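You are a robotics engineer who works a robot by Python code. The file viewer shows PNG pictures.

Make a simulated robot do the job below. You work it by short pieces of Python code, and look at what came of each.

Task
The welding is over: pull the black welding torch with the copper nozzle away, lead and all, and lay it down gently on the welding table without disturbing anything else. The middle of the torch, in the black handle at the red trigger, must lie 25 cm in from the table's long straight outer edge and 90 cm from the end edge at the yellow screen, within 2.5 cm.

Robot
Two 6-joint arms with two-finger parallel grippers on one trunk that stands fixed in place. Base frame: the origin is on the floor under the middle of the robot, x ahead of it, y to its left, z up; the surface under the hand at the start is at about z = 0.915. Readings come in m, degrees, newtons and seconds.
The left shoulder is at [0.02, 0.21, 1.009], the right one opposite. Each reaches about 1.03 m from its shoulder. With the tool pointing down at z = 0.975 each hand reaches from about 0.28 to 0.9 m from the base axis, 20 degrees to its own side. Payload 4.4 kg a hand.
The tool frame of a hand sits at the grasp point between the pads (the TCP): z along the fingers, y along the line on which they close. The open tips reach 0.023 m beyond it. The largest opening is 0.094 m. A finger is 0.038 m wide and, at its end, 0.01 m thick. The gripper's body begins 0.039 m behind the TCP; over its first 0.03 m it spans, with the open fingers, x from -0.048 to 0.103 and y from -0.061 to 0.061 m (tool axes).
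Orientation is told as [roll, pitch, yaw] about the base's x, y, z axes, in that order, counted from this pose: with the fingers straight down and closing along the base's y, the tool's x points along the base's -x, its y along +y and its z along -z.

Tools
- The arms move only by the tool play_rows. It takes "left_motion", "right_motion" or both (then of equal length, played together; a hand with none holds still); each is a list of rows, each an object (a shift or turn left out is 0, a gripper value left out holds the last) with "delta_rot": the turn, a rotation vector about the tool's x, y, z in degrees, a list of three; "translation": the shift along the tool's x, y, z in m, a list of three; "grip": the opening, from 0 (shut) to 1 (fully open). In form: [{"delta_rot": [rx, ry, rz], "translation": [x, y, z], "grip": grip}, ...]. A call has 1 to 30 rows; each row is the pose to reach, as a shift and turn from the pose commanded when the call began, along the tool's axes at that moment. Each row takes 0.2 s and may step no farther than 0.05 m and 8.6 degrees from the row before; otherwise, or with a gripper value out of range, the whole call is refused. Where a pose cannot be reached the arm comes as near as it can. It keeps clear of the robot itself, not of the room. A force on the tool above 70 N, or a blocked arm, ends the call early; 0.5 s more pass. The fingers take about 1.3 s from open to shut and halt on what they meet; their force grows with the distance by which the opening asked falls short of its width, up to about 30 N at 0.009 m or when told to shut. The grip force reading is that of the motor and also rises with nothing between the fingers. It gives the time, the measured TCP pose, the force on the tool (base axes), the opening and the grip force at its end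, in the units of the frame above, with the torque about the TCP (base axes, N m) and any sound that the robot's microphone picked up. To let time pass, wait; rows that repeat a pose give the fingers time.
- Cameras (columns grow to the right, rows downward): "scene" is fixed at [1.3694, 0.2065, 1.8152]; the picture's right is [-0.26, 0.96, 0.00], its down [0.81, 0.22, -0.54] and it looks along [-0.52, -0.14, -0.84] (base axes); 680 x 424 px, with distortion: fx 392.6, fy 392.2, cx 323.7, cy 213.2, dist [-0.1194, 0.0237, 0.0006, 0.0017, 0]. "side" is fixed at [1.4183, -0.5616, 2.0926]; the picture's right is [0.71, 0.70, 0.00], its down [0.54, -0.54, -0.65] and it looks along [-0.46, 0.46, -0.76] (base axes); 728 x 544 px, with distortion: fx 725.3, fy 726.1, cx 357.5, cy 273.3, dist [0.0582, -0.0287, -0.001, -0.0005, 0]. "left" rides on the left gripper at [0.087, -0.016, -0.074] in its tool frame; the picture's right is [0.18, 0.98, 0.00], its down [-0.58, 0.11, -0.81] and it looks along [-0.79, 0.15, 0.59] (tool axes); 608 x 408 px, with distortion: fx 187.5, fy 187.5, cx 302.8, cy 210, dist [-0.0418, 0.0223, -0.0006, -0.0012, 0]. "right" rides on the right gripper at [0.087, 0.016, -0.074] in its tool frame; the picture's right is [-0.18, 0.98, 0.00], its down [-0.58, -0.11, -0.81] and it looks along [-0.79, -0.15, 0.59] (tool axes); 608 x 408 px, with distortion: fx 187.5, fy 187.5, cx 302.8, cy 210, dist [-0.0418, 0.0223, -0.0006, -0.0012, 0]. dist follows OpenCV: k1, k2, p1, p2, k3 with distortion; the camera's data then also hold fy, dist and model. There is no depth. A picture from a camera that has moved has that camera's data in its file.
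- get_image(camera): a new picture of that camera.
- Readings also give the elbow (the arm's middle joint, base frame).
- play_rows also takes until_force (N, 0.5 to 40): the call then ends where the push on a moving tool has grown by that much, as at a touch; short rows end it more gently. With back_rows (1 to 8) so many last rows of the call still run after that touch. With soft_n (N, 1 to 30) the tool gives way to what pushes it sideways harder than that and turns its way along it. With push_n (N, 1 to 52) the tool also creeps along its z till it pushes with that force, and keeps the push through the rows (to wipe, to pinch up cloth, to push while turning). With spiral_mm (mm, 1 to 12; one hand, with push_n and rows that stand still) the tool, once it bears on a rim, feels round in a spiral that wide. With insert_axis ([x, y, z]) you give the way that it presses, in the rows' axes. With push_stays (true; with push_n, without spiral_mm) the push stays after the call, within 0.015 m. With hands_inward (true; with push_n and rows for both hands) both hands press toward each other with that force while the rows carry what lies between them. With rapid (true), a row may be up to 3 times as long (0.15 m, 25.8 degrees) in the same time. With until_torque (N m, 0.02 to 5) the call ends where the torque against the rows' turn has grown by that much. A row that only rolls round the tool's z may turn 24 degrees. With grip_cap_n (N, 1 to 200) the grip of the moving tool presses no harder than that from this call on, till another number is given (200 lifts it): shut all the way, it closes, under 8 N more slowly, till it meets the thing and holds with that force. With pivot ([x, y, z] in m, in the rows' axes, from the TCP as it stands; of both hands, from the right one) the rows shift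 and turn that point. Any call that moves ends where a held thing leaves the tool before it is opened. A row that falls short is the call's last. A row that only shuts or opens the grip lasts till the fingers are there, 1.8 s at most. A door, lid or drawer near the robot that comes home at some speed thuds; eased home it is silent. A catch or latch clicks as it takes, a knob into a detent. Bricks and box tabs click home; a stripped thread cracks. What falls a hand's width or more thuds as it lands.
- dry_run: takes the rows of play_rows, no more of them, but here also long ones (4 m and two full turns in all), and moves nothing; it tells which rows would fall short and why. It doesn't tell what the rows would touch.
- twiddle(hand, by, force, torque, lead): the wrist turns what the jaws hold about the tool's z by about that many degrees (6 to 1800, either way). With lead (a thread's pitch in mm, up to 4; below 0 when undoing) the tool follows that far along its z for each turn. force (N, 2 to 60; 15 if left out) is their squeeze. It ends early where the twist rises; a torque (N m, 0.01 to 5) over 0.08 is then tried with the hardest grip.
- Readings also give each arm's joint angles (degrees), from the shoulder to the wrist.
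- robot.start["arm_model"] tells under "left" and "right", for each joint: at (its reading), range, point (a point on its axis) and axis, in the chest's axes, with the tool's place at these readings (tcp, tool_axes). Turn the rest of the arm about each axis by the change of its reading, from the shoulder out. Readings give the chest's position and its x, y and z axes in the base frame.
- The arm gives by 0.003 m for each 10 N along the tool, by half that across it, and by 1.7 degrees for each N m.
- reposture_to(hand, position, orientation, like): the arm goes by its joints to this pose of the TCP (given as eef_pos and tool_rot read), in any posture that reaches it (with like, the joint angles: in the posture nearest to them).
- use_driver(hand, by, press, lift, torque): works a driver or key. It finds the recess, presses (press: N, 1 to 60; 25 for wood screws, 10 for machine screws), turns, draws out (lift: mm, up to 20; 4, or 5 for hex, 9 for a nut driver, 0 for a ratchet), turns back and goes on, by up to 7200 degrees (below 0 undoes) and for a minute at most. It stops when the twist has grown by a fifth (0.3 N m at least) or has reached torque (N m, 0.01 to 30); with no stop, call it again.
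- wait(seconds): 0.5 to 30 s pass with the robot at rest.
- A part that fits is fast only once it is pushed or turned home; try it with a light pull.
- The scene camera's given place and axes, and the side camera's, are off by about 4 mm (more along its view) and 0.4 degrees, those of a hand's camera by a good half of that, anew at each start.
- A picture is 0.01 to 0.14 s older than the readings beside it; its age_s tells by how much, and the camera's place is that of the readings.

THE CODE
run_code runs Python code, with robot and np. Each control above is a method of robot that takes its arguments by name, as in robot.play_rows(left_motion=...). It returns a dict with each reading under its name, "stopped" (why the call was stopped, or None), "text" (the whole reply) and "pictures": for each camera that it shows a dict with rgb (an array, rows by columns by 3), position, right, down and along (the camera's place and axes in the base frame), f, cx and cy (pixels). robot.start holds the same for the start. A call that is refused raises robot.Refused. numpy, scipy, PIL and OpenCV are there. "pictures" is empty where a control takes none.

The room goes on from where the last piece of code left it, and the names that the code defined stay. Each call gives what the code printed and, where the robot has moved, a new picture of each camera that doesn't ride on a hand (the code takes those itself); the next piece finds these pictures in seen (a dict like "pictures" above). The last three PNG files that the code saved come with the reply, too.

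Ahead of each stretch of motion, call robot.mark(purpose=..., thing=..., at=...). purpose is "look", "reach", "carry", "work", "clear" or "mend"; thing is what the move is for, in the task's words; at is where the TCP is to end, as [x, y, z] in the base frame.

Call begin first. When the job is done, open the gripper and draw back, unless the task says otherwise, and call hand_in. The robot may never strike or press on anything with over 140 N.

Request:
begin()

```text
The code runs in /workdir/runs/start0.
time: 0.0
left_eef_pos: [0.5987, 0.309, 1.1726]
left_tool_rot: [-0.1, 0.0, 0.1]
left_contact_force: [0.0, -0.4, -0.7]
left_torque: [-0.04, 0.0, -0.03]
left_finger_gap: 0.0938
left_grasp_force: 0.1
left_joint angles: [-8.8, 21.0, 0.0, 89.5, -20.7, 73.7, 15.4]
left_elbow: [0.2213, 0.3248, 1.4166]
right_eef_pos: [0.5708, -0.2338, 1.2034]
right_tool_rot: [0.0, -0.1, 0.0]
right_contact_force: [-0.6, 0.0, -0.1]
right_torque: [0.0, 0.01, 0.0]
right_finger_gap: 0.094
right_grasp_force: 0.0
right_joint angles: [-17.5, 18.6, 0.0, 92.6, -19.7, 75.8, 23.7]
right_elbow: [0.1955, -0.3041, 1.4326]
chest position: [0.0, -0.0001, 1.0085]
chest axes: [[1.0, 0.0, 0.0], [0.0, 1.0, 0.0], [0.0, 0.0, 1.0]]
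at 0 s; pictures: scene, side
```

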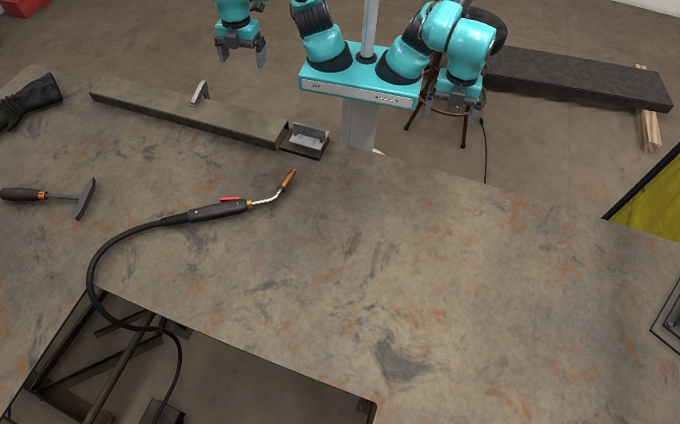

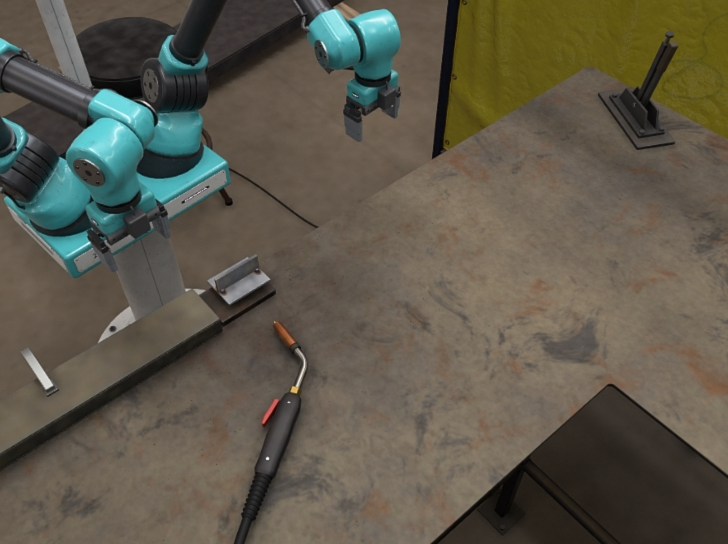

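```python
import cv2, json
from PIL import Image
st=robot.start
print(st.keys())
for k,v in st['pictures'].items():
    print(k,{kk:(vv if kk!='rgb' else vv.shape) for kk,vv in v.items()})
print(st['arm_model'])
for k,v in st['pictures'].items():
    im=Image.fromarray(v['rgb']); im.resize((im.width*2,im.height*2),Image.LANCZOS).save(k+'_0.png')
```

```text
dict_keys(['stopped', 'text', 'time', 'left_eef_pos', 'left_tool_rot', 'left_contact_force', 'left_torque', 'left_finger_gap', 'left_grasp_force', 'left_joint angles', 'left_elbow', 'right_eef_pos', 'right_tool_rot', 'right_contact_force', 'right_torque', 'right_finger_gap', 'right_grasp_force', 'right_joint angles', 'right_elbow', 'chest position', 'chest axes', 'pictures', 'arm_model'])
scene {'position': array([1.3694, 0.2065, 1.8152]), 'right': array([-0.2636,  0.9646,  0.    ]), 'down': array([ 0.8134,  0.2223, -0.5375]), 'along': array([-0.5185, -0.1417, -0.8433]), 'f': 392.6, 'cx': 323.7, 'cy': 213.2, 'fy': 392.2, 'dist': array([-0.1194,  0.0237,  0.0006,  0.0017,  0.    ]), 'model': 'radial', 'age_s': 0.122, 'rgb': (424, 680, 3)}
right {'position': array([ 0.4822, -0.2168,  1.2759]), 'right': array([0.1851, 0.9827, 0.001 ]), 'down': array([ 0.5802, -0.1101,  0.807 ]), 'along': array([ 0.7931, -0.1488, -0.5907]), 'f': 187.5, 'cx': 302.8, 'cy': 210.0, 'fy': 187.5, 'dist': array([-0.0418,  0.0223, -0.0006, -0.0012,  0.    ]), 'model': 'radial', 'age_s': 0.111, 'rgb': (408, 608, 3)}
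left {'position': array([0.512 , 0.2939, 1.2452]), 'right': array([-0.1825,  0.9832, -0.0011]), 'down': array([0.5818, 0.1089, 0.806 ]), 'along': array([ 0.7926,  0.1465, -0.5919]), 'f': 187.5, 'cx': 302.8, 'cy': 210.0, 'fy': 187.5, 'dist': array([-0.0418,  0.0223, -0.0006, -0.0012,  0.    ]), 'model': 'radial', 'age_s': 0.092, 'rgb': (408, 608, 3)}
side {'position': array([ 1.4183, -0.5616,  2.0926]), 'right': array([0.7115, 0.7027, 0.    ]), 'down': array([ 0.5352, -0.5419, -0.648 ]), 'along': array([-0.4553,  0.461 , -0.7617]), 'f': 725.3, 'cx': 357.5, 'cy': 273.3, 'fy': 726.1, 'dist': array([ 0.0582, -0.0287, -0.001 , -0.0005,  0.    ]), 'model': 'radial', 'age_s': 0.096, 'rgb': (544, 728, 3)}
{'left': {'at': [-8.8, 20.99, 0.0, 89.5, -20.65, 73.75, 15.37], 'range': [[-129.0, 129.0], [-84.0, 118.0], [0.0, 0.0], [2.0, 147.0], [-164.0, 164.0], [-115.0, 115.0], [-172.0, 172.0]], 'point': [[0.02, 0.1484, -0.1677], [0.02, 0.2096, 0.0], [0.0697, 0.2473, 0.1257], [0.2234, 0.3247, 0.4071], [0.3473, 0.3056, 0.4108], [0.5992, 0.3096, 0.3403], [0.5992, 0.3096, 0.2703]], 'axis': [[0.0, 0.3429, 0.9394], [0.1529, 0.9283, -0.3389], [0.0, 0.0, 0.0], [0.1529, 0.9283, -0.3389], [-0.9257, 0.2546, 0.2797], [0.2651, 0.9642, -0.0003], [-0.0001, 0.0003, 1.0]], 'slides': [False, False, False, False, False, False, False], 'tcp': [0.5992, 0.3095, 0.1633], 'tool_axes': [[-1.0, 0.0001, -0.0001], [0.0001, 1.0, -0.0003], [0.0001, -0.0003, -1.0]]}, 'right': {'at': [-17.53, 18.59, 0.0, 92.61, -19.7, 75.79, 23.66], 'range': [[-129.0, 129.0], [-84.0, 118.0], [0.0, 0.0], [2.0, 147.0], [-164.0, 164.0], [-115.0, 115.0], [-172.0, 172.0]], 'point': [[0.02, -0.1484, -0.1677], [0.02, -0.2096, 0.0], [0.0626, -0.2426, 0.1295], [0.1992, -0.3039, 0.4235], [0.3187, -0.2669, 0.432], [0.5709, -0.2339, 0.3707], [0.571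, -0.2339, 0.3007]], 'axis': [[0.0, 0.3429, -0.9394], [-0.3012, 0.8957, 0.327], [0.0, 0.0, 0.0], [-0.3012, 0.8957, 0.327], [0.889, 0.3878, -0.2435], [-0.3999, 0.9166, 0.0], [0.0018, 0.0008, -1.0]], 'slides': [False, False, False, False, False, False, False], 'tcp': [0.5712, -0.2338, 0.1937], 'tool_axes': [[-1.0, 0.0015, -0.0018], [0.0015, 1.0, 0.0008], [0.0018, 0.0008, -1.0]]}}
at 0 s; pictures: right_0.png, left_0.png, side_0.png
```

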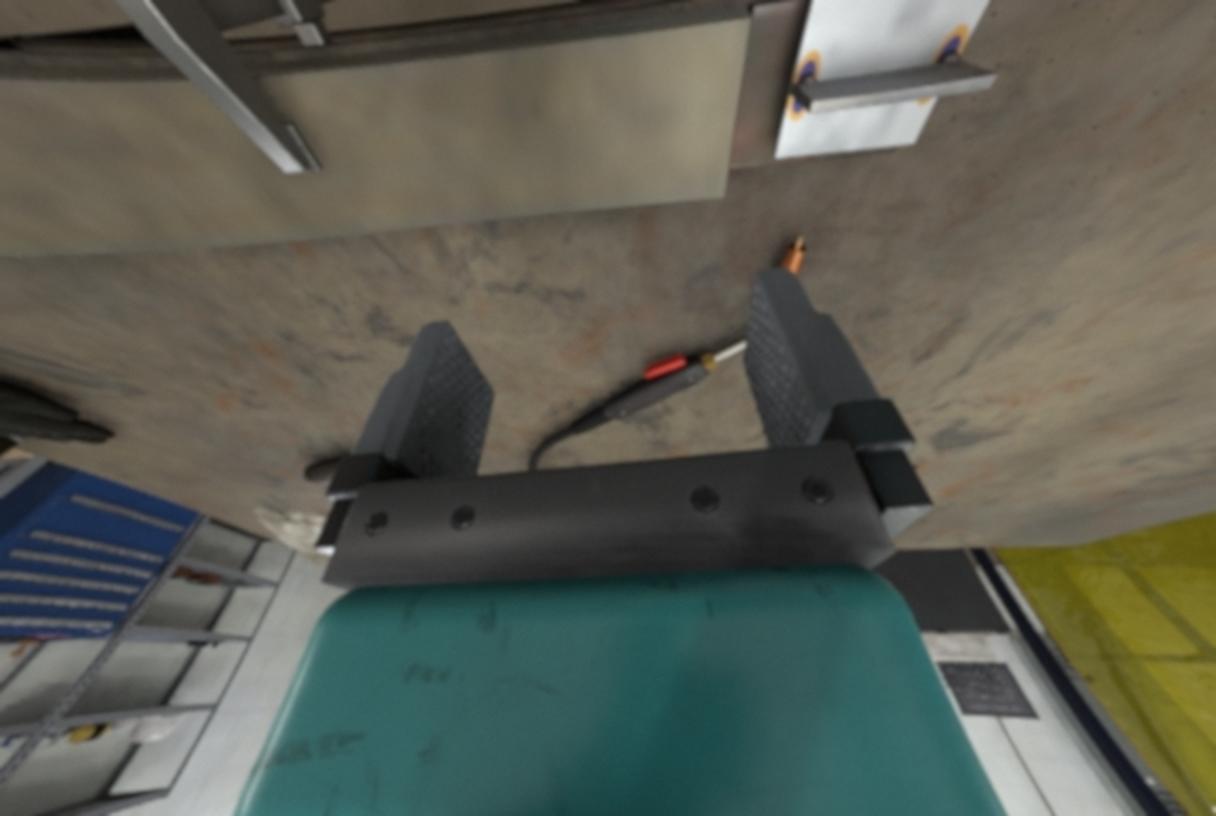

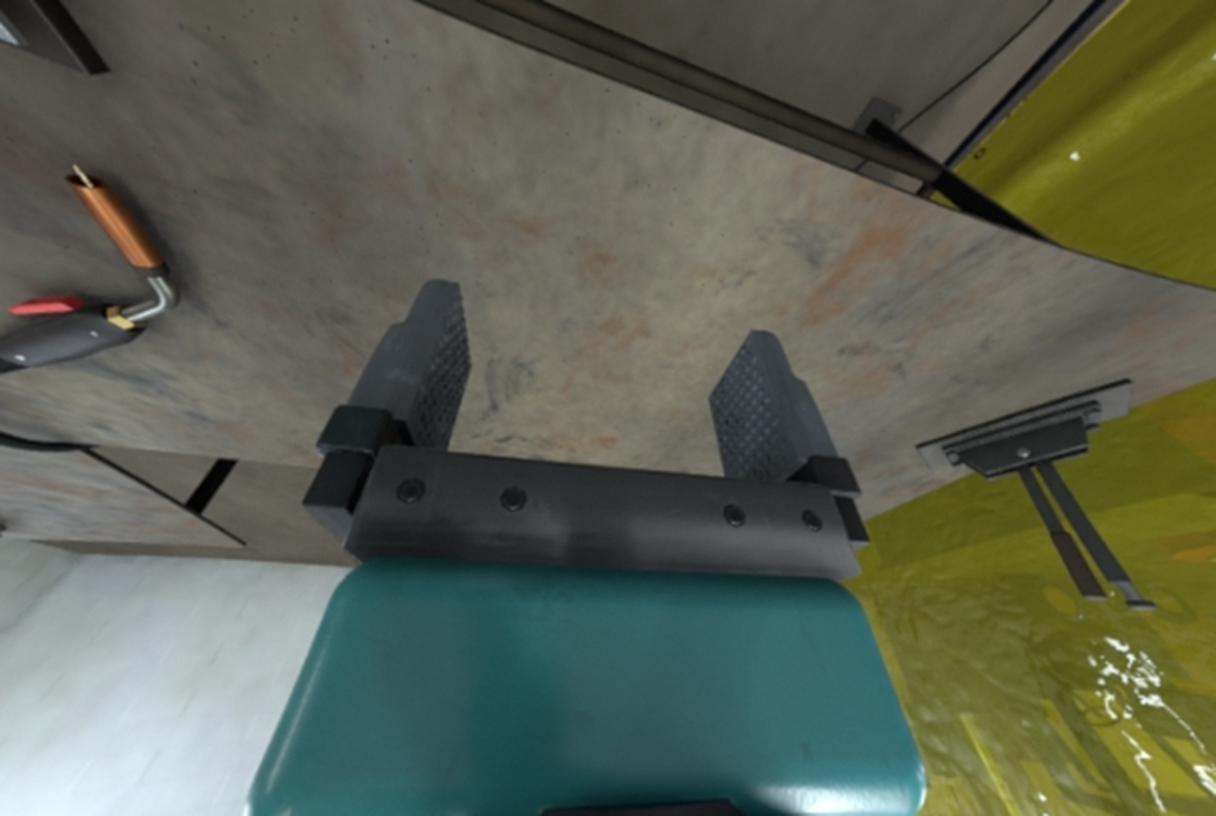

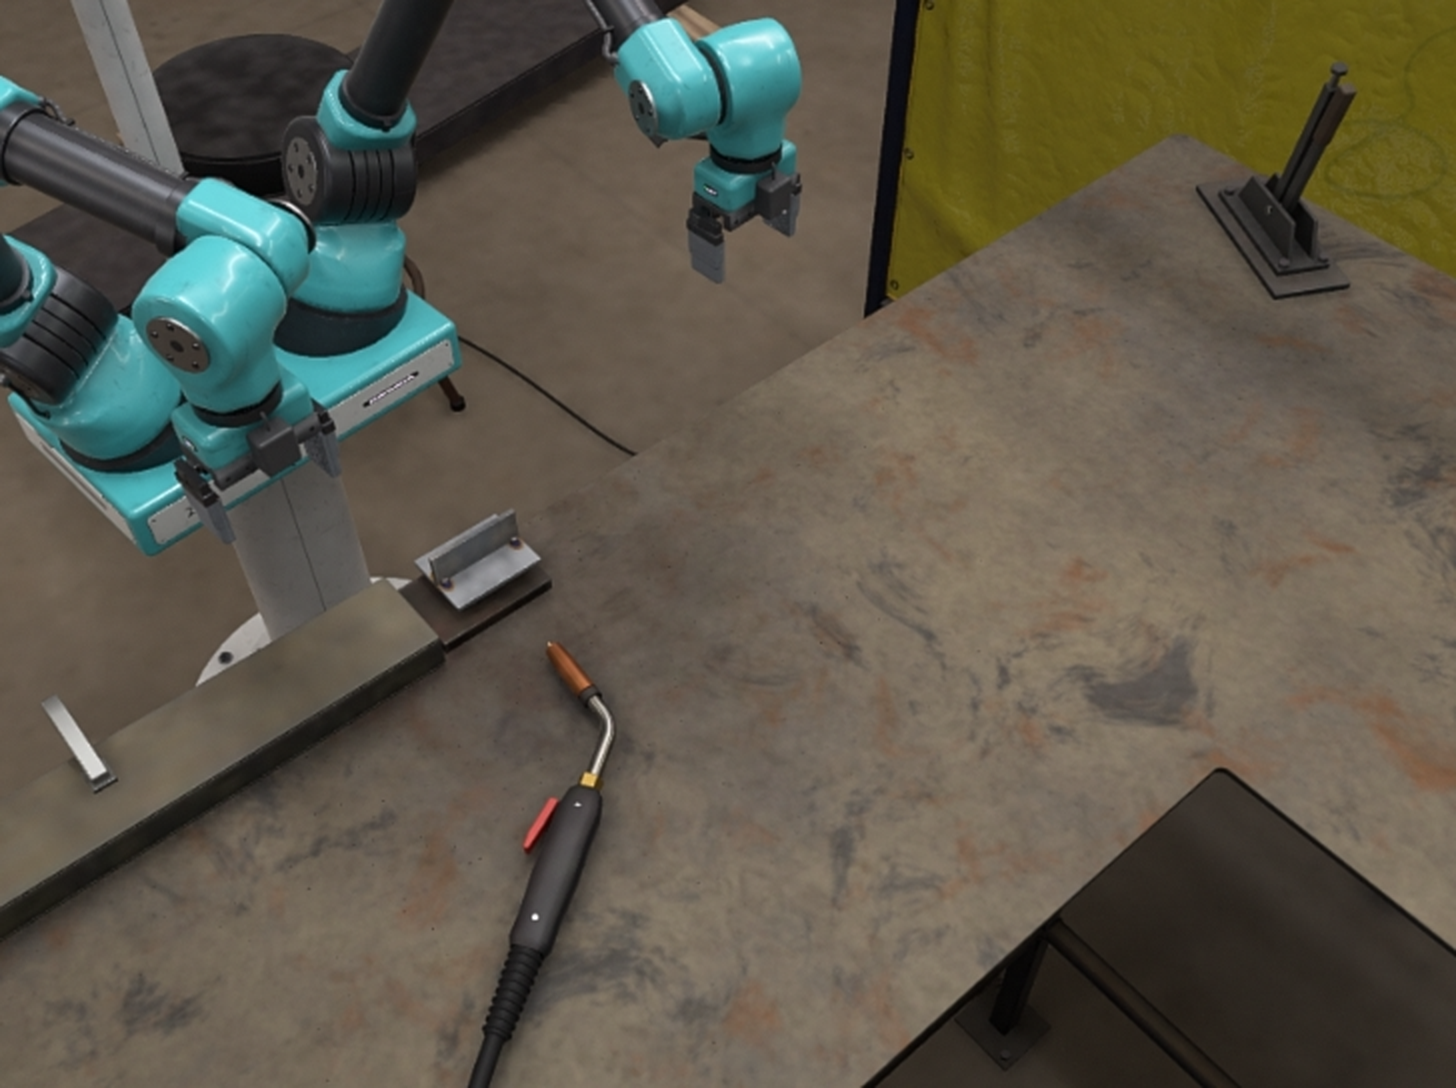

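View /workdir/runs/start0/scene_0.png

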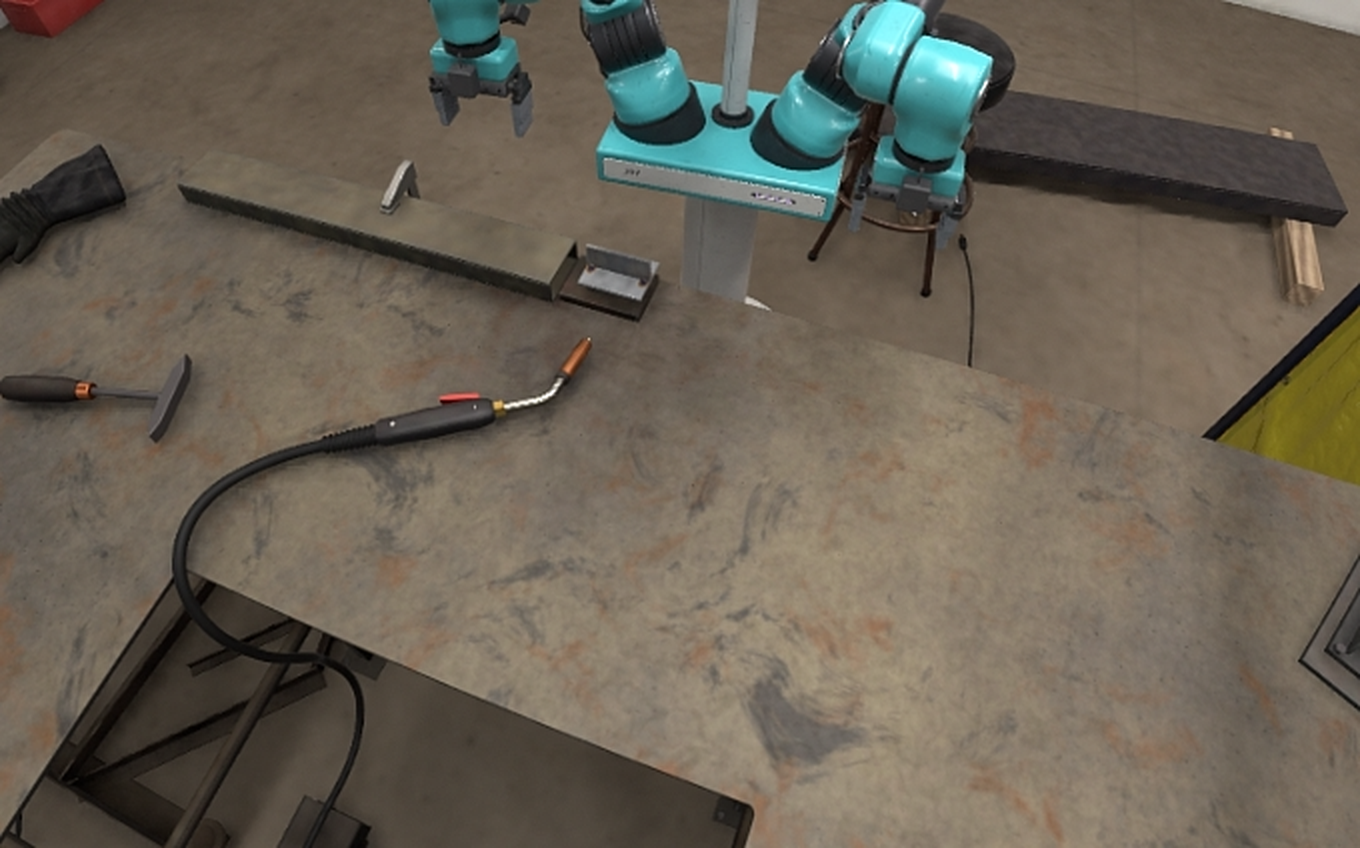

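```python
P=st['pictures']
def KD(c): return np.array([[c['f'],0,c['cx']],[0,c.get('fy',c['f']),c['cy']],[0,0,1.]]), np.array(c['dist'],float)
def Rm(c):
    R=np.array([c['right'],c['down'],c['along']],float)
    u,s,vt=np.linalg.svd(R); return u@vt
def ray(c,uv):
    K,D=KD(c)
    p=cv2.undistortPointsIter(np.array(uv,float).reshape(-1,1,2),K,D,None,None,(cv2.TERM_CRITERIA_COUNT|cv2.TERM_CRITERIA_EPS,100,1e-10)).reshape(-1,2)
    d=np.c_[p,np.ones(len(p))]@Rm(c)
    return d/np.linalg.norm(d,axis=1,keepdims=True)
def onz(c,uv,z):
    d=ray(c,uv); o=np.array(c['position']); t=(z-o[2])/d[:,2]
    return o+d*t[:,None]
def proj(c,X):
    K,D=KD(c); X=np.array(X,float).reshape(-1,3)
    q=(X-np.array(c['position']))@Rm(c).T
    x=q[:,0]/q[:,2];y=q[:,1]/q[:,2];r2=x*x+y*y
    k=1+D[0]*r2+D[1]*r2*r2
    xd=x*k+2*D[2]*x*y+D[3]*(r2+2*x*x); yd=y*k+D[2]*(r2+2*y*y)+2*D[3]*x*y
    out=np.c_[K[0,0]*xd+K[0,2],K[1,1]*yd+K[1,2]]
    out[q[:,2]<=0.01]=-1e4
    return out
def tri(obs):
    A=np.zeros((3,3));b=np.zeros(3)
    for c,uv in obs:
        d=ray(c,[uv])[0];M=np.eye(3)-np.outer(d,d);A+=M;b+=M@np.array(c['position'])
    X=np.linalg.solve(A,b)
    return X,[np.round(proj(c,X)[0]-uv,1) for c,uv in obs]
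def ortho(c,z,x0,x1,y0,y1,res,grid=0.1):
    # image: rows = x increasing downward, cols = y increasing right
    xs=np.arange(x0,x1,res);ys=np.arange(y0,y1,res)
    X,Y=np.meshgrid(xs,ys,indexing='ij')
    uv=proj(c,np.c_[X.ravel(),Y.ravel(),np.full(X.size,z)]).astype(np.float32)
    im=cv2.remap(c['rgb'],uv[:,0].reshape(X.shape),uv[:,1].reshape(X.shape),cv2.INTER_CUBIC)
    im=np.ascontiguousarray(im)
    if grid:
        ov=im.copy()
        for x in np.arange(np.ceil(x0/grid)*grid,x1,grid):
            r=int(round((x-x0)/res));cv2.line(ov,(0,r),(im.shape[1],r),(0,255,255),1);cv2.putText(im,'%.2f'%x,(2,r-2),0,0.4,(255,255,0),1);cv2.putText(ov,'%.2f'%x,(2,r-2),0,0.4,(255,255,0),1)
        for y in np.arange(np.ceil(y0/grid)*grid,y1,grid):
            r=int(round((y-y0)/res));cv2.line(ov,(r,0),(r,im.shape[0]),(0,255,255),1);cv2.putText(im,'%.2f'%y,(r+2,12),0,0.4,(255,255,0),1);cv2.putText(ov,'%.2f'%y,(r+2,12),0,0.4,(255,255,0),1)
        im=cv2.addWeighted(im,0.75,ov,0.25,0)
    return im
Image.fromarray(ortho(P['scene'],0.915,0.1,1.7,-1.1,1.5,0.002)).save('o_scene.png')
Image.fromarray(ortho(P['side'],0.915,0.1,1.7,-1.1,1.5,0.002)).save('o_side.png')
Image.fromarray(ortho(P['left'],0.915,0.1,1.7,-1.1,1.5,0.002)).save('o_left.png')
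```

```text
at 0 s; pictures: o_scene.png, o_side.png, o_left.png
```

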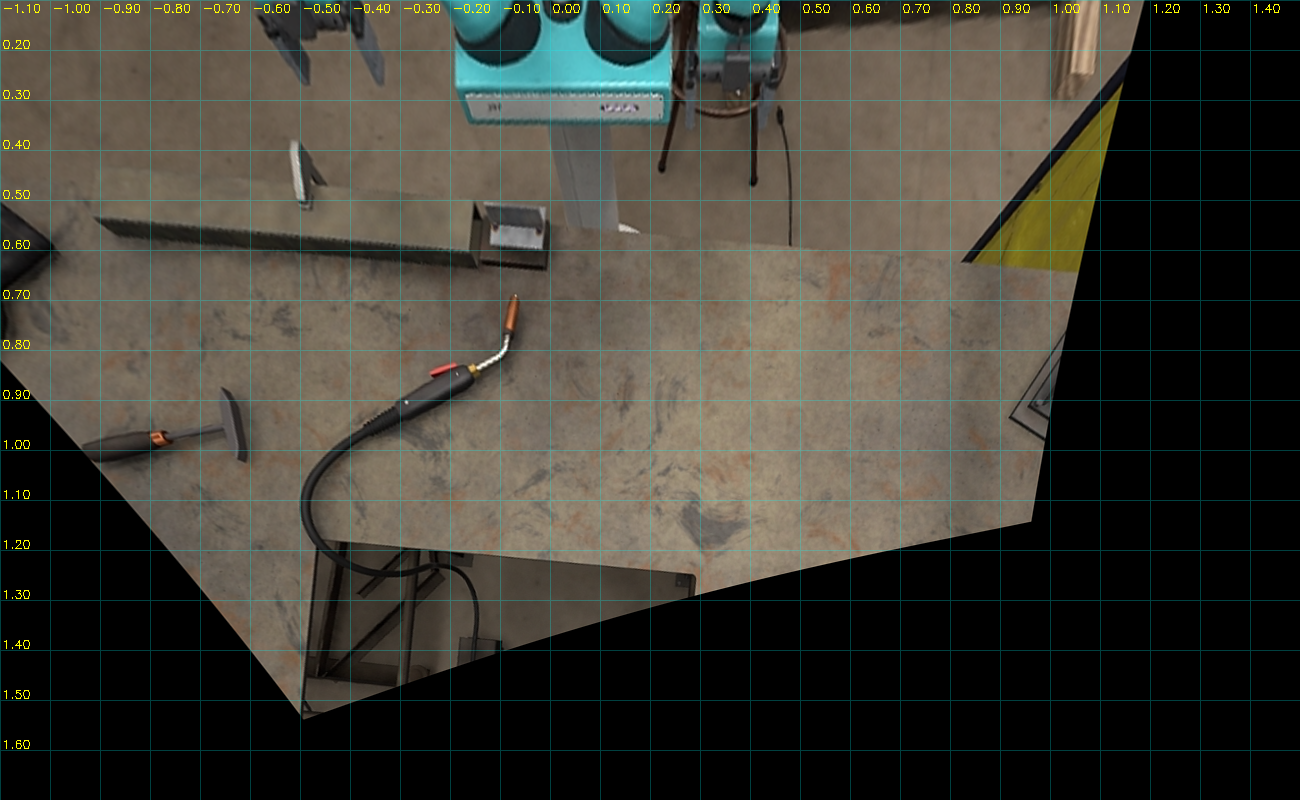

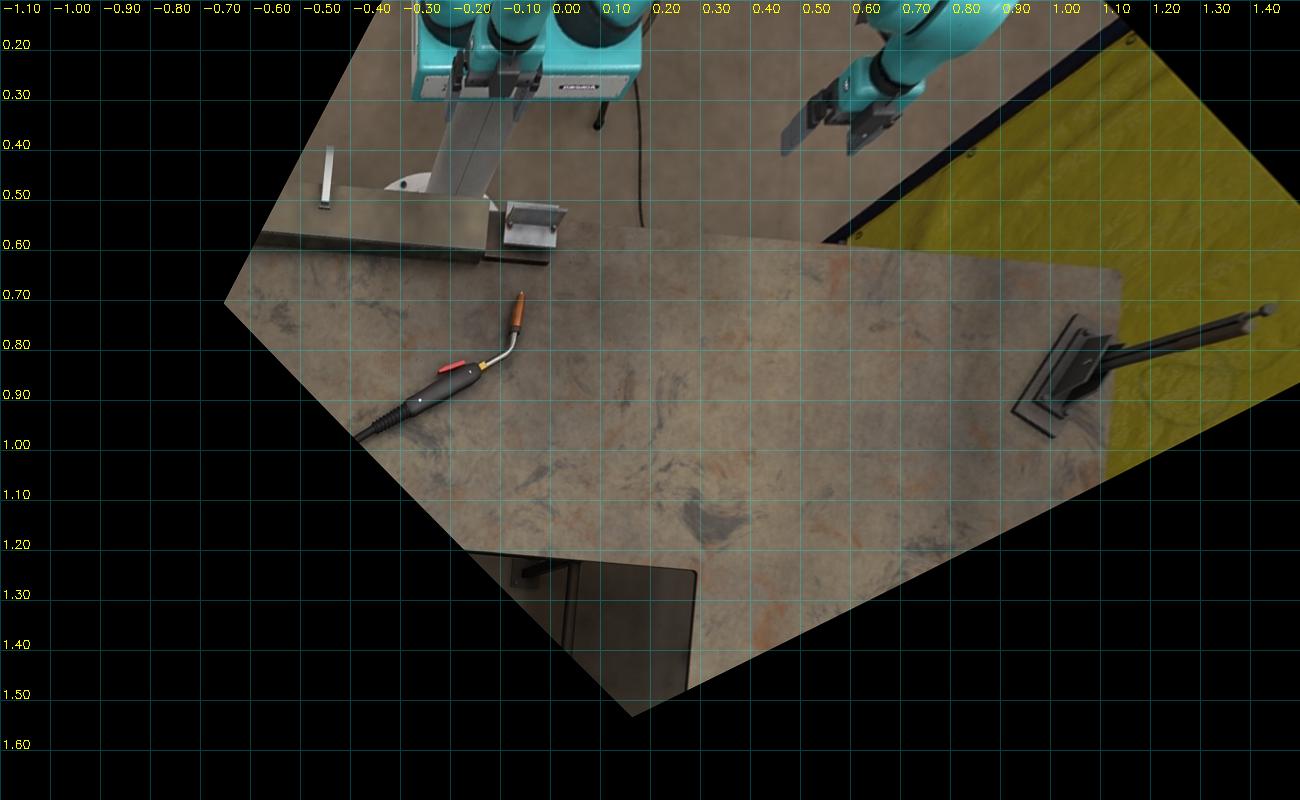

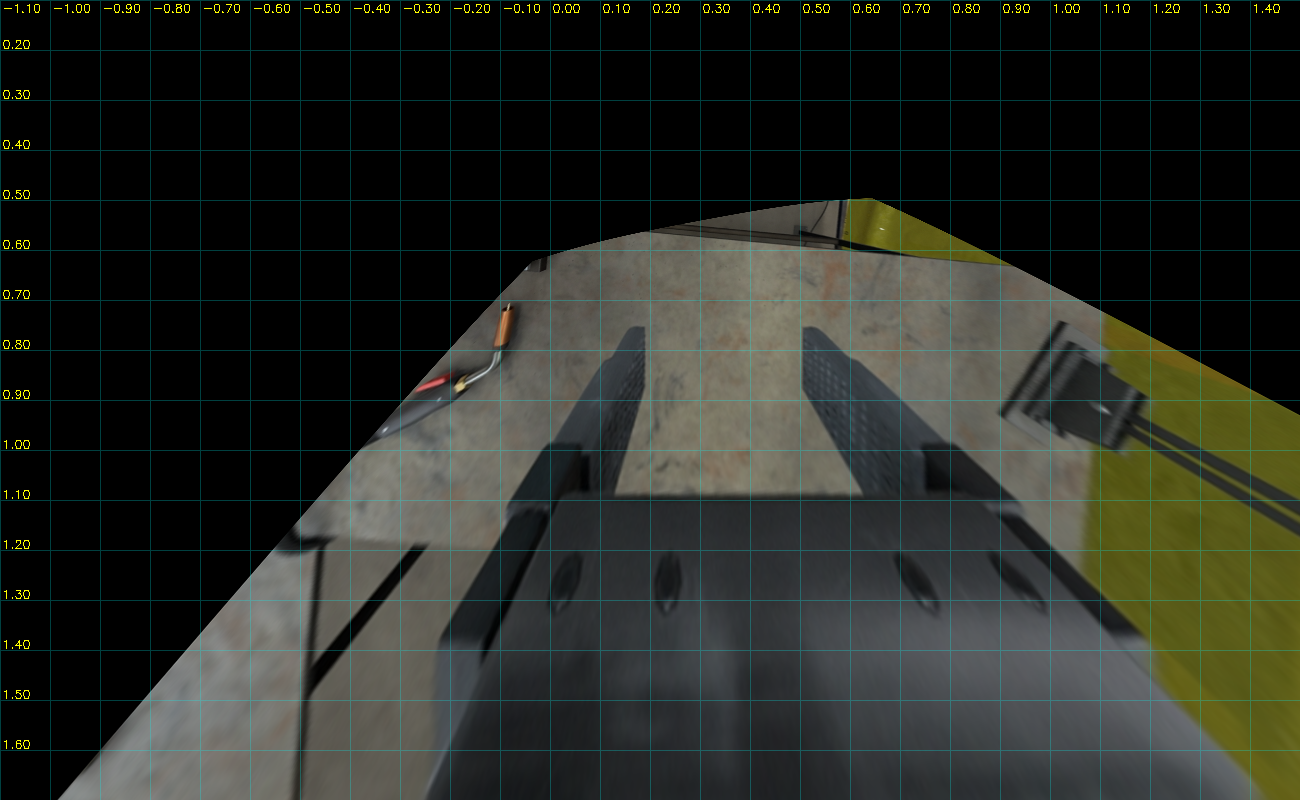

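```python
def crop(c,u0,u1,v0,v1,s,name,gain=1.0):
    im=c['rgb'][v0:v1,u0:u1]
    im=cv2.resize(im,None,fx=s,fy=s,interpolation=cv2.INTER_CUBIC)
    im=np.clip(im.astype(float)*gain,0,255).astype(np.uint8)
    step=10 if s>=5 else 20
    for u in range((u0+step-1)//step*step,u1,step):
        x=int((u-u0+0.5)*s);cv2.line(im,(x,0),(x,8),(255,255,0),1);cv2.putText(im,str(u),(x-12,20),0,0.35,(255,255,0),1)
    for v in range((v0+step-1)//step*step,v1,step):
        y=int((v-v0+0.5)*s);cv2.line(im,(0,y),(8,y),(255,255,0),1);cv2.putText(im,str(v),(10,y+4),0,0.35,(255,255,0),1)
    Image.fromarray(im).save(name)
crop(P['side'],200,340,300,544,5,'c1.png',1.4)
crop(P['scene'],150,320,155,240,7,'c2.png',1.4)
crop(P['scene'],60,260,200,424,5,'c3.png',2.0)
```

```text
at 0 s; pictures: c1.png, c2.png, c3.png
```

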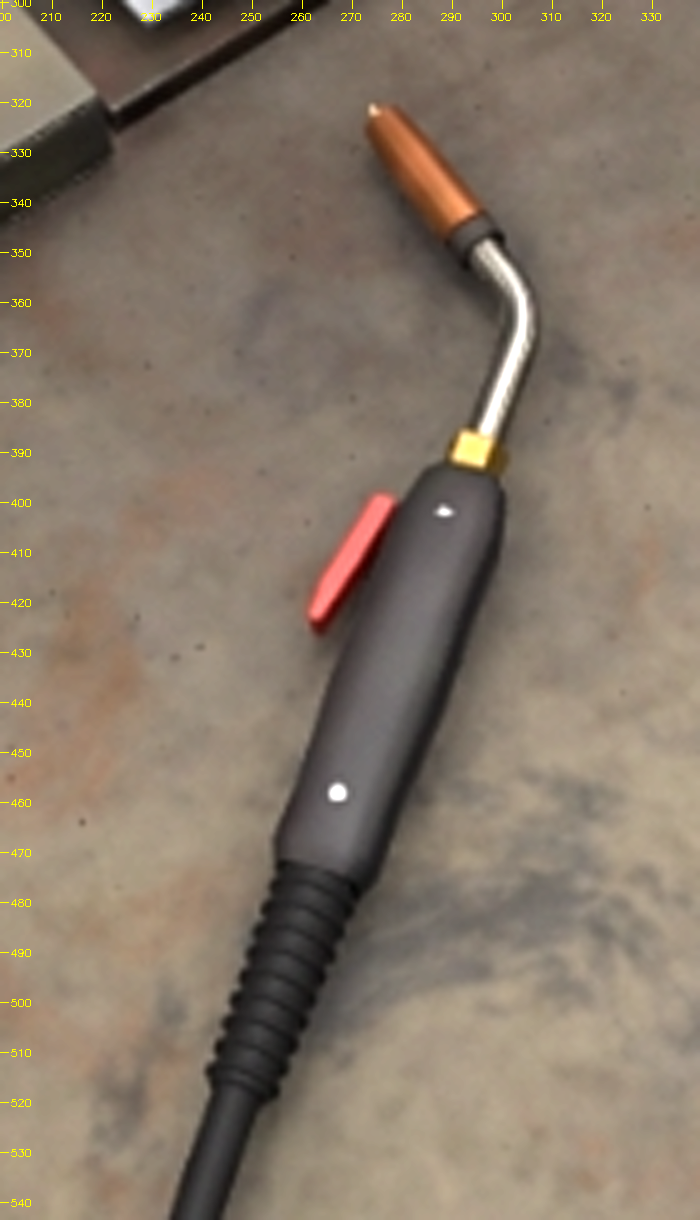

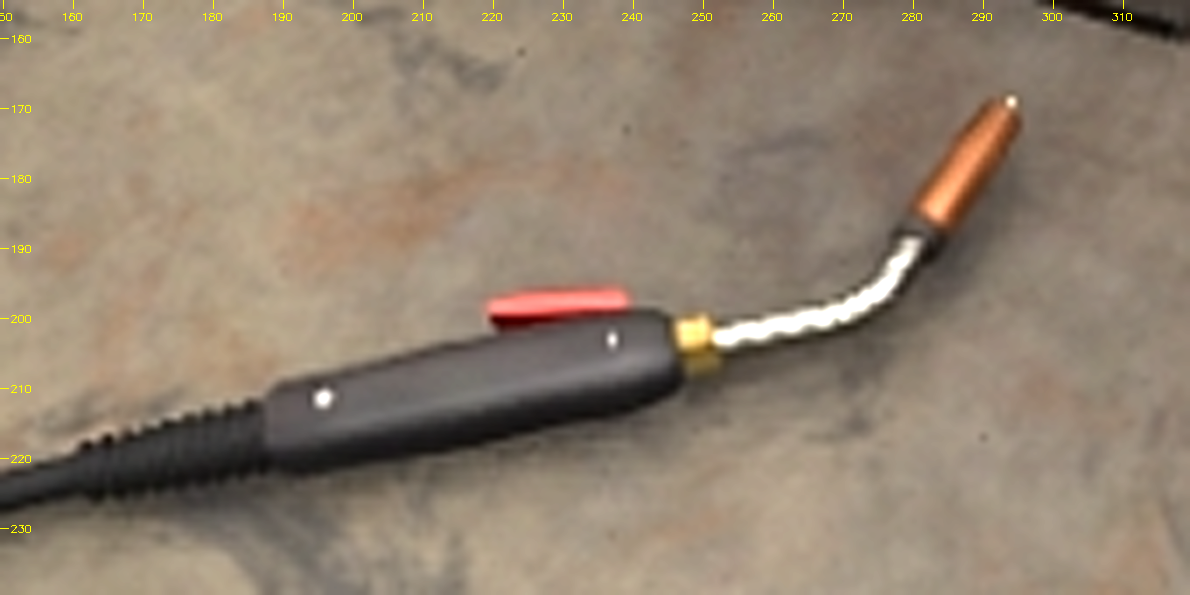

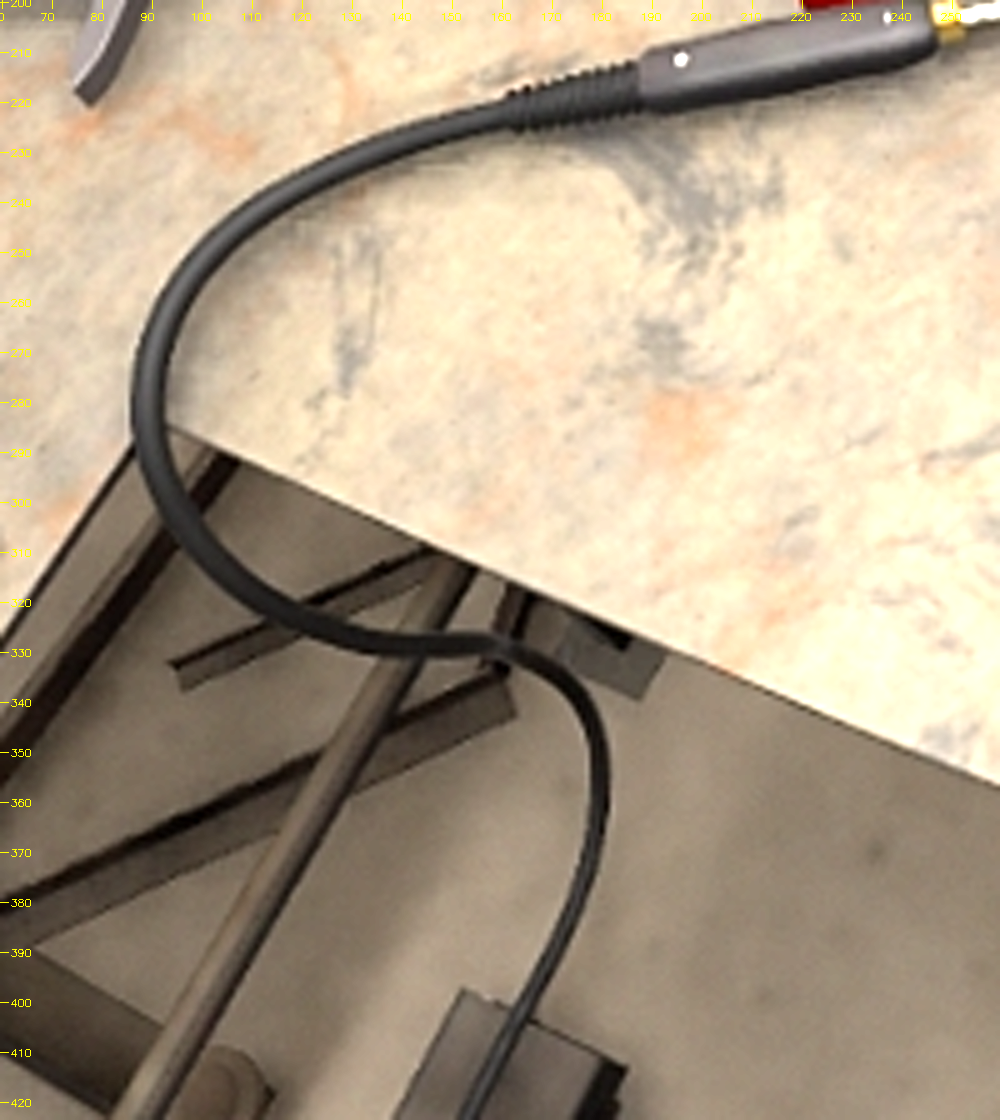

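```python
from scipy.optimize import least_squares
from scipy.spatial.transform import Rotation as Rot
def hp(im,s1=1.5,s2=12):
    f=im.astype(np.float32)+5
    f=np.log(f)
    return cv2.GaussianBlur(f,(0,0),s1)-cv2.GaussianBlur(f,(0,0),s2)
def matches(cams,ref,others,z=0.915,box=(0.5,1.5,-1.0,1.2),res=0.002,hw=22,sr=14,stp=20,thr=0.7):
    x0,x1,y0,y1=box
    O={k:ortho(cams[k],z,x0,x1,y0,y1,res,0) for k in [ref]+others}
    H={k:hp(O[k],2.0) for k in O}
    def okmask(im):
        f=im.astype(float)
        return (f.sum(2)>170)&(f[...,0]>=f[...,2]-4)&(f[...,2]>0.5*f[...,0])&(f.sum(2)<560)
    M={k:okmask(O[k]) for k in O}
    out=[]
    for r in range(hw+sr,O[ref].shape[0]-hw-sr,stp):
        for cidx in range(hw+sr,O[ref].shape[1]-hw-sr,stp):
            if M[ref][r-hw-6:r+hw+7,cidx-hw-6:cidx+hw+7].mean()<0.99: continue
            X=np.array([x0+r*res,y0+cidx*res,z])
            if X[0]<0.55+0.085*X[1]+hw*res: continue
            if X[1]<0.02 and X[0]<0.65+0.085*X[1]+hw*res: continue
            T=H[ref][r-hw:r+hw+1,cidx-hw:cidx+hw+1]
            for k in others:
                if M[k][r-hw-6:r+hw+7,cidx-hw-6:cidx+hw+7].mean()<0.99: continue
                S=H[k][r-hw-sr:r+hw+sr+1,cidx-hw-sr:cidx+hw+sr+1]
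                m=cv2.matchTemplate(S,T,cv2.TM_CCOEFF_NORMED)
                i,j=np.unravel_index(m.argmax(),m.shape)
                if m[i,j]<thr or i in(0,2*sr) or j in (0,2*sr): continue
                di=0.5*(m[i-1,j]-m[i+1,j])/(m[i-1,j]-2*m[i,j]+m[i+1,j]);dj=0.5*(m[i,j-1]-m[i,j+1])/(m[i,j-1]-2*m[i,j]+m[i,j+1])
                X2=X+np.array([(i+di-sr)*res,(j+dj-sr)*res,0])
                out.append((ref,proj(cams[ref],X)[0],k,proj(cams[k],X2)[0],m[i,j],X,X2-X))
    return out
ms=matches(P,'side',['scene','left','right'])+matches(P,'scene',['left','right'])
from collections import Counter
print(Counter((m[0],m[2]) for m in ms))
for key in set((m[0],m[2]) for m in ms):
    d=np.array([m[6] for m in ms if (m[0],m[2])==key]);X=np.array([m[5] for m in ms if (m[0],m[2])==key])
    print(key,np.median(d,0).round(4),d.std(0).round(4),X.min(0),X.max(0))
def adj(c,p):
    c2=dict(c);R=Rot.from_rotvec(p[3:]).as_matrix()
    c2['position']=np.array(c['position'])+p[:3]
    for k in('right','down','along'): c2[k]=R@np.array(c[k])
    return c2
def ba(cams,ms,zprior=(0.915,0.004)):
    names=list(cams)
    groups={}
    for m in ms: groups.setdefault((m[0],m[2]),[]).append(m)
    G={k:(np.array([m[1] for m in v]),np.array([m[3] for m in v])) for k,v in groups.items()}
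    def f(p):
        C={n:adj(cams[n],p[6*i:6*i+6]) for i,n in enumerate(names)};z=p[-1]
        r=[]
        for (a,b),(ua,ub) in G.items():
            e=((onz(C[a],ua,z)-onz(C[b],ub,z))[:,:2]/0.0015).ravel()
            r.append(np.sign(e)*np.sqrt(np.log1p(e*e)))
        for i,n in enumerate(names):
            s=1 if n in('scene','side') else 0.55
            r.append(p[6*i:6*i+3]/(0.004*s));r.append(p[6*i+3:6*i+6]/np.radians(0.35*s))
        r.append([(z-zprior[0])/zprior[1]])
        return np.concatenate(r)
    p0=np.zeros(6*len(names)+1);p0[-1]=0.915
    s=least_squares(f,p0,x_scale=0.003)
    p=s.x
    for i,n in enumerate(names): print(n,(p[6*i:6*i+3]*1000).round(1),np.degrees(p[6*i+3:6*i+6]).round(2))
    print('z',p[-1],'cost',s.cost,len(s.fun),'median',np.median(np.abs(s.fun)))
    return {n:adj(cams[n],p[6*i:6*i+6]) for i,n in enumerate(names)},p[-1],{n:p[6*i:6*i+6] for i,n in enumerate(names)}
C,zt,PP=ba(P,ms)
ms2=matches(C,'side',['scene','left','right'],z=zt,sr=5,thr=0.6)+matches(C,'scene',['left','right'],z=zt,sr=5,thr=0.6)
print(Counter((m[0],m[2]) for m in ms2))
C,zt,PP=ba(P,ms2)
for k in('side','scene','left'):
    Image.fromarray(ortho(C[k],zt,0.4,1.4,-0.6,1.3,0.0015)).save('o_%s.png'%k)
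```

```text
Counter({('side', 'scene'): 333, ('scene', 'left'): 110, ('scene', 'right'): 110, ('side', 'left'): 105, ('side', 'right'): 77})
('side', 'left') [ 0.0048 -0.0085  0.    ] [0.0032 0.006  0.    ] [ 0.652 -0.208  0.915] [1.052 0.912 0.915]
('scene', 'left') [-0.0056 -0.0065  0.    ] [0.0029 0.0065 0.    ] [ 0.652 -0.328  0.915] [1.132 0.912 0.915]
('side', 'right') [-0.004  -0.0107  0.    ] [0.0024 0.0057 0.    ] [ 0.692 -0.528  0.915] [1.252 0.552 0.915]
('scene', 'right') [-0.0113 -0.0046  0.    ] [0.0022 0.0048 0.    ] [ 0.692 -0.928  0.915] [1.172 0.472 0.915]
('side', 'scene') [ 0.0093 -0.002   0.    ] [0.0019 0.0018 0.    ] [ 0.612 -0.528  0.915] [1.172 0.952 0.915]
scene [-0.1  0.7 -4.3] [-0.19  0.19 -0.02]
right [ 2.8 -0.1 -0. ] [ 0.13 -0.14  0.08]
left [-2.   1.2  3. ] [ 0.22 -0.01  0.07]
side [-2.8 -4.4 -3.1] [-0.05 -0.13 -0.36]
z 0.9125803723315109 cost 160.62808538485405 1495 median 0.20087723391213538
code4:19: RuntimeWarning: Mean of empty slice.
  if M[ref][r-hw-6:r+hw+7,cidx-hw-6:cidx+hw+7].mean()<0.99: continue
numpy/_core/_methods.py:144: RuntimeWarning: invalid value encountered in scalar divide
  ret = ret.dtype.type(ret / rcount)
code4:25: RuntimeWarning: Mean of empty slice.
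  if M[k][r-hw-6:r+hw+7,cidx-hw-6:cidx+hw+7].mean()<0.99: continue
Counter({('side', 'scene'): 343, ('scene', 'left'): 119, ('scene', 'right'): 116, ('side', 'left'): 115, ('side', 'right'): 82})
scene [-0.7  0.3 -3.5] [-0.15  0.13 -0.03]
right [ 3.  -0.  -0.3] [ 0.14 -0.15  0.1 ]
left [-1.9  1.4  3.2] [0.23 0.01 0.09]
side [-3.  -5.  -3.5] [-0.02 -0.14 -0.37]
z 0.9125051885665308 cost 170.99361560115648 1575 median 0.18431911313932017
at 0 s; pictures: o_side.png, o_scene.png, o_left.png
```

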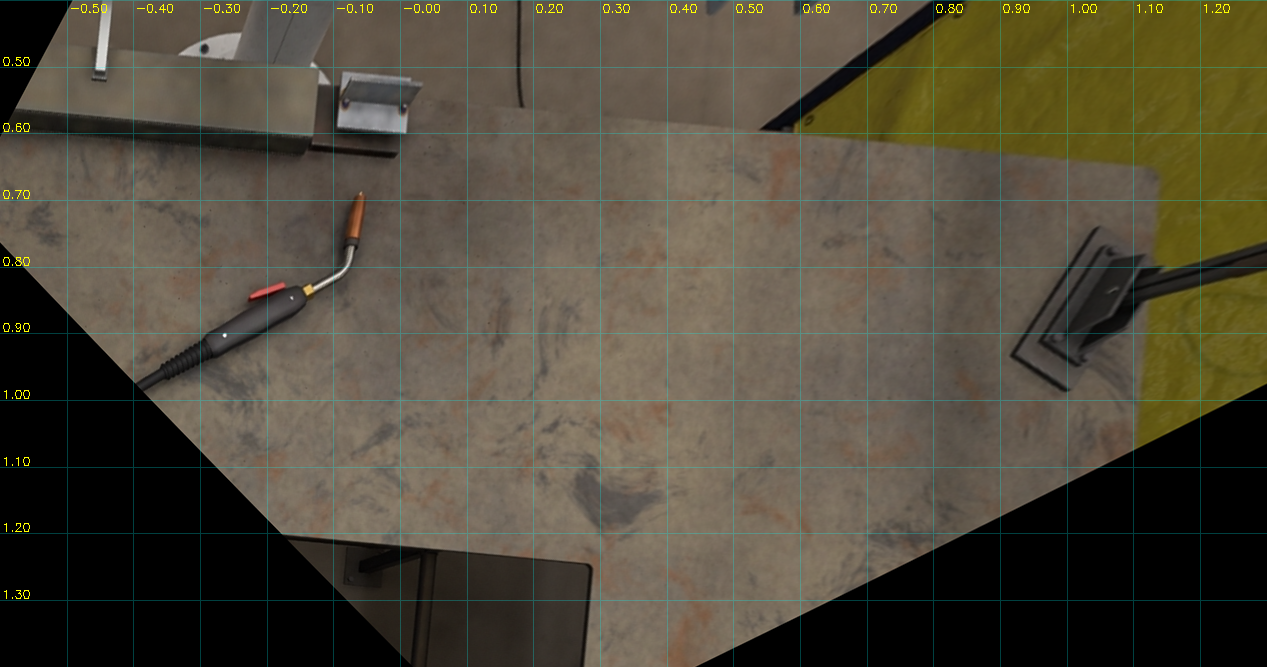

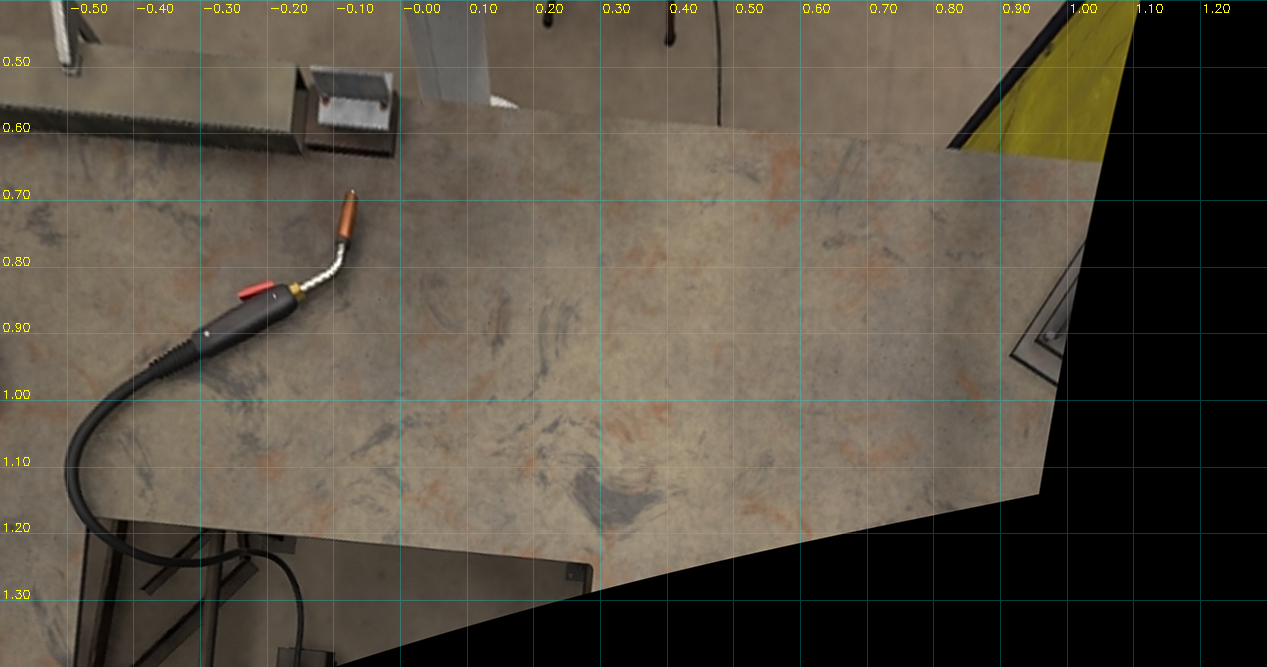

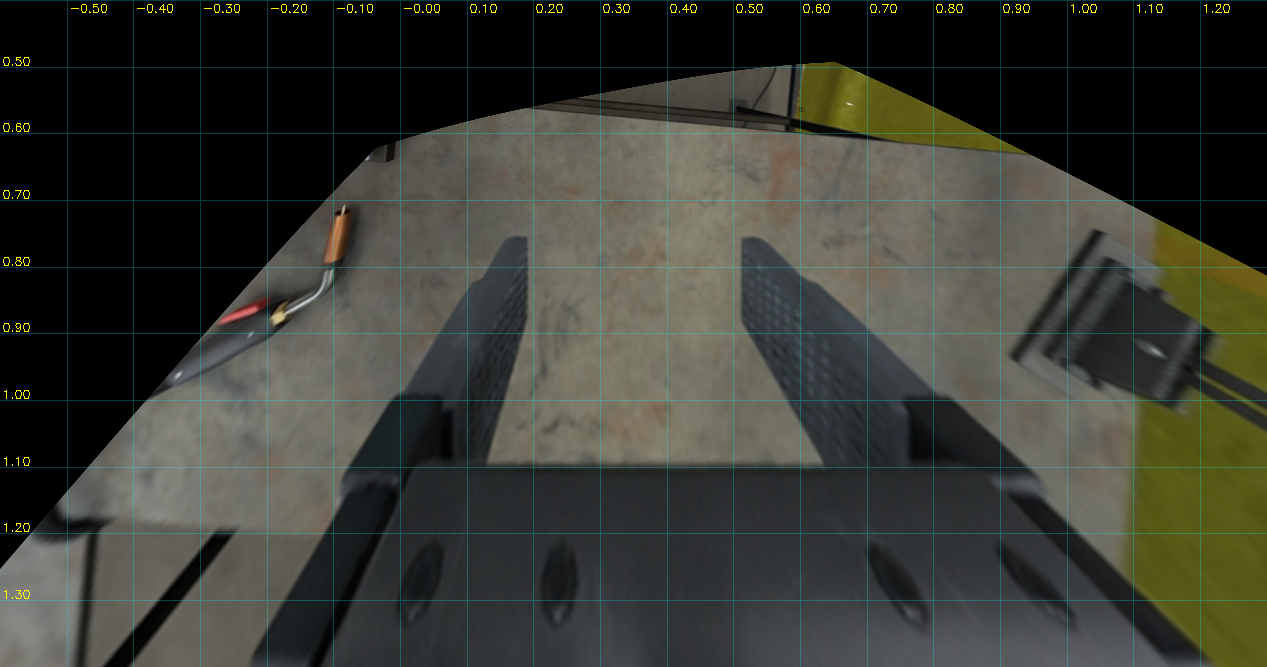

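```python
from scipy.ndimage import map_coordinates
def edgepts(c,p0,p1,z,half=0.015,n=20,seg=0.02,mode='rgb'):
    p0=np.array(p0);p1=np.array(p1);d=(p1-p0)/np.linalg.norm(p1-p0);nn=np.array([d[1],-d[0]]);out=[]
    ts=np.arange(-half,half,0.0005)
    for s in np.linspace(0,1,n):
        q=p0+(p1-p0)*s;prof=0
        for e in np.linspace(-seg,seg,21):
            X=np.c_[q+e*d+ts[:,None]*nn,np.full(len(ts),z)];uv=proj(c,X)
            prof=prof+np.stack([map_coordinates(c['rgb'][...,k].astype(float),[uv[:,1],uv[:,0]],order=1) for k in range(3)],1)/21
        g=np.linalg.norm(np.gradient(cv2.GaussianBlur(prof,(1,0),0,sigmaY=3),axis=0),axis=1)
        i=g[3:-3].argmax()+3;out.append(np.r_[q+ts[i]*nn,g[i]])
    return np.array(out)
for k,(ya,yb) in {'side':(0.2,1.08),'scene':(0.03,1.0),'left':(0.25,0.9)}.items():
    e=edgepts(C[k],(0.545+0.094*ya,ya),(0.545+0.094*yb,yb),zt)
    pf=np.polyfit(e[:,1],e[:,0],1,w=e[:,2]);print(k,'long',pf,np.round((e[:,0]-np.polyval(pf,e[:,1]))*1000,1))
for k,segs in {'side':[(0.69,0.77),(0.89,1.04)],'left':[(0.76,0.82),(1.04,1.1),(1.15,1.25)]}.items():
    e=np.vstack([edgepts(C[k],(xa,1.14-0.094*(xa-0.66)),(xb,1.14-0.094*(xb-0.66)),zt,half=0.025,n=5,seg=0.01) for xa,xb in segs])
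    pf=np.polyfit(e[:,0],e[:,1],1);print(k,'end',pf,np.polyval(pf,0.9),np.round((e[:,1]-np.polyval(pf,e[:,0]))*1000,1))
crop(P['left'],0,110,70,200,8,'c1.png',1.4)
crop(P['right'],255,415,105,240,7,'c2.png',1.4)
```

```text
side long [0.09379712 0.5444225 ] [ 0.1  2.1  0.1  1.1  0.7  0.2  0.2  0.7 -0.3  0.2  0.2  0.2  0.2 -0.3
 -0.3  0.3 -0.2 -0.2  0.3  0.3]
scene long [0.09514993 0.54336162] [ 1.1  0.5  0.5 -4.1  2.9  0.3  1.8  1.7  0.6  0.6  2.   3.   0.9 -1.2
  3.8 -1.3 -0.3  0.1  0.  -0. ]
left long [0.09210678 0.54467156] [ 0.3 -0.1 -0.1 -0.   0.1  0.1  0.2  0.3  0.3  0.4  0.4 -0.5 -0.9 -0.9
  0.2  0.8  0.8  0.9  1.   1. ]
side end [-0.09393463  1.20293878] 1.1183976140556842 [-0.4 -0.4  0.1  1.1  0.1  0.  -0.5  0.   0.   0. ]
left end [-0.11896172  1.22837347] 1.1213079187052086 [ -6.9  -6.   -3.1   5.8   7.7   1.1   1.5   2.9  -0.8   1.6   0.9   3.
   3.1   4.2 -15.3]
at 0 s; pictures: c1.png, c2.png
```

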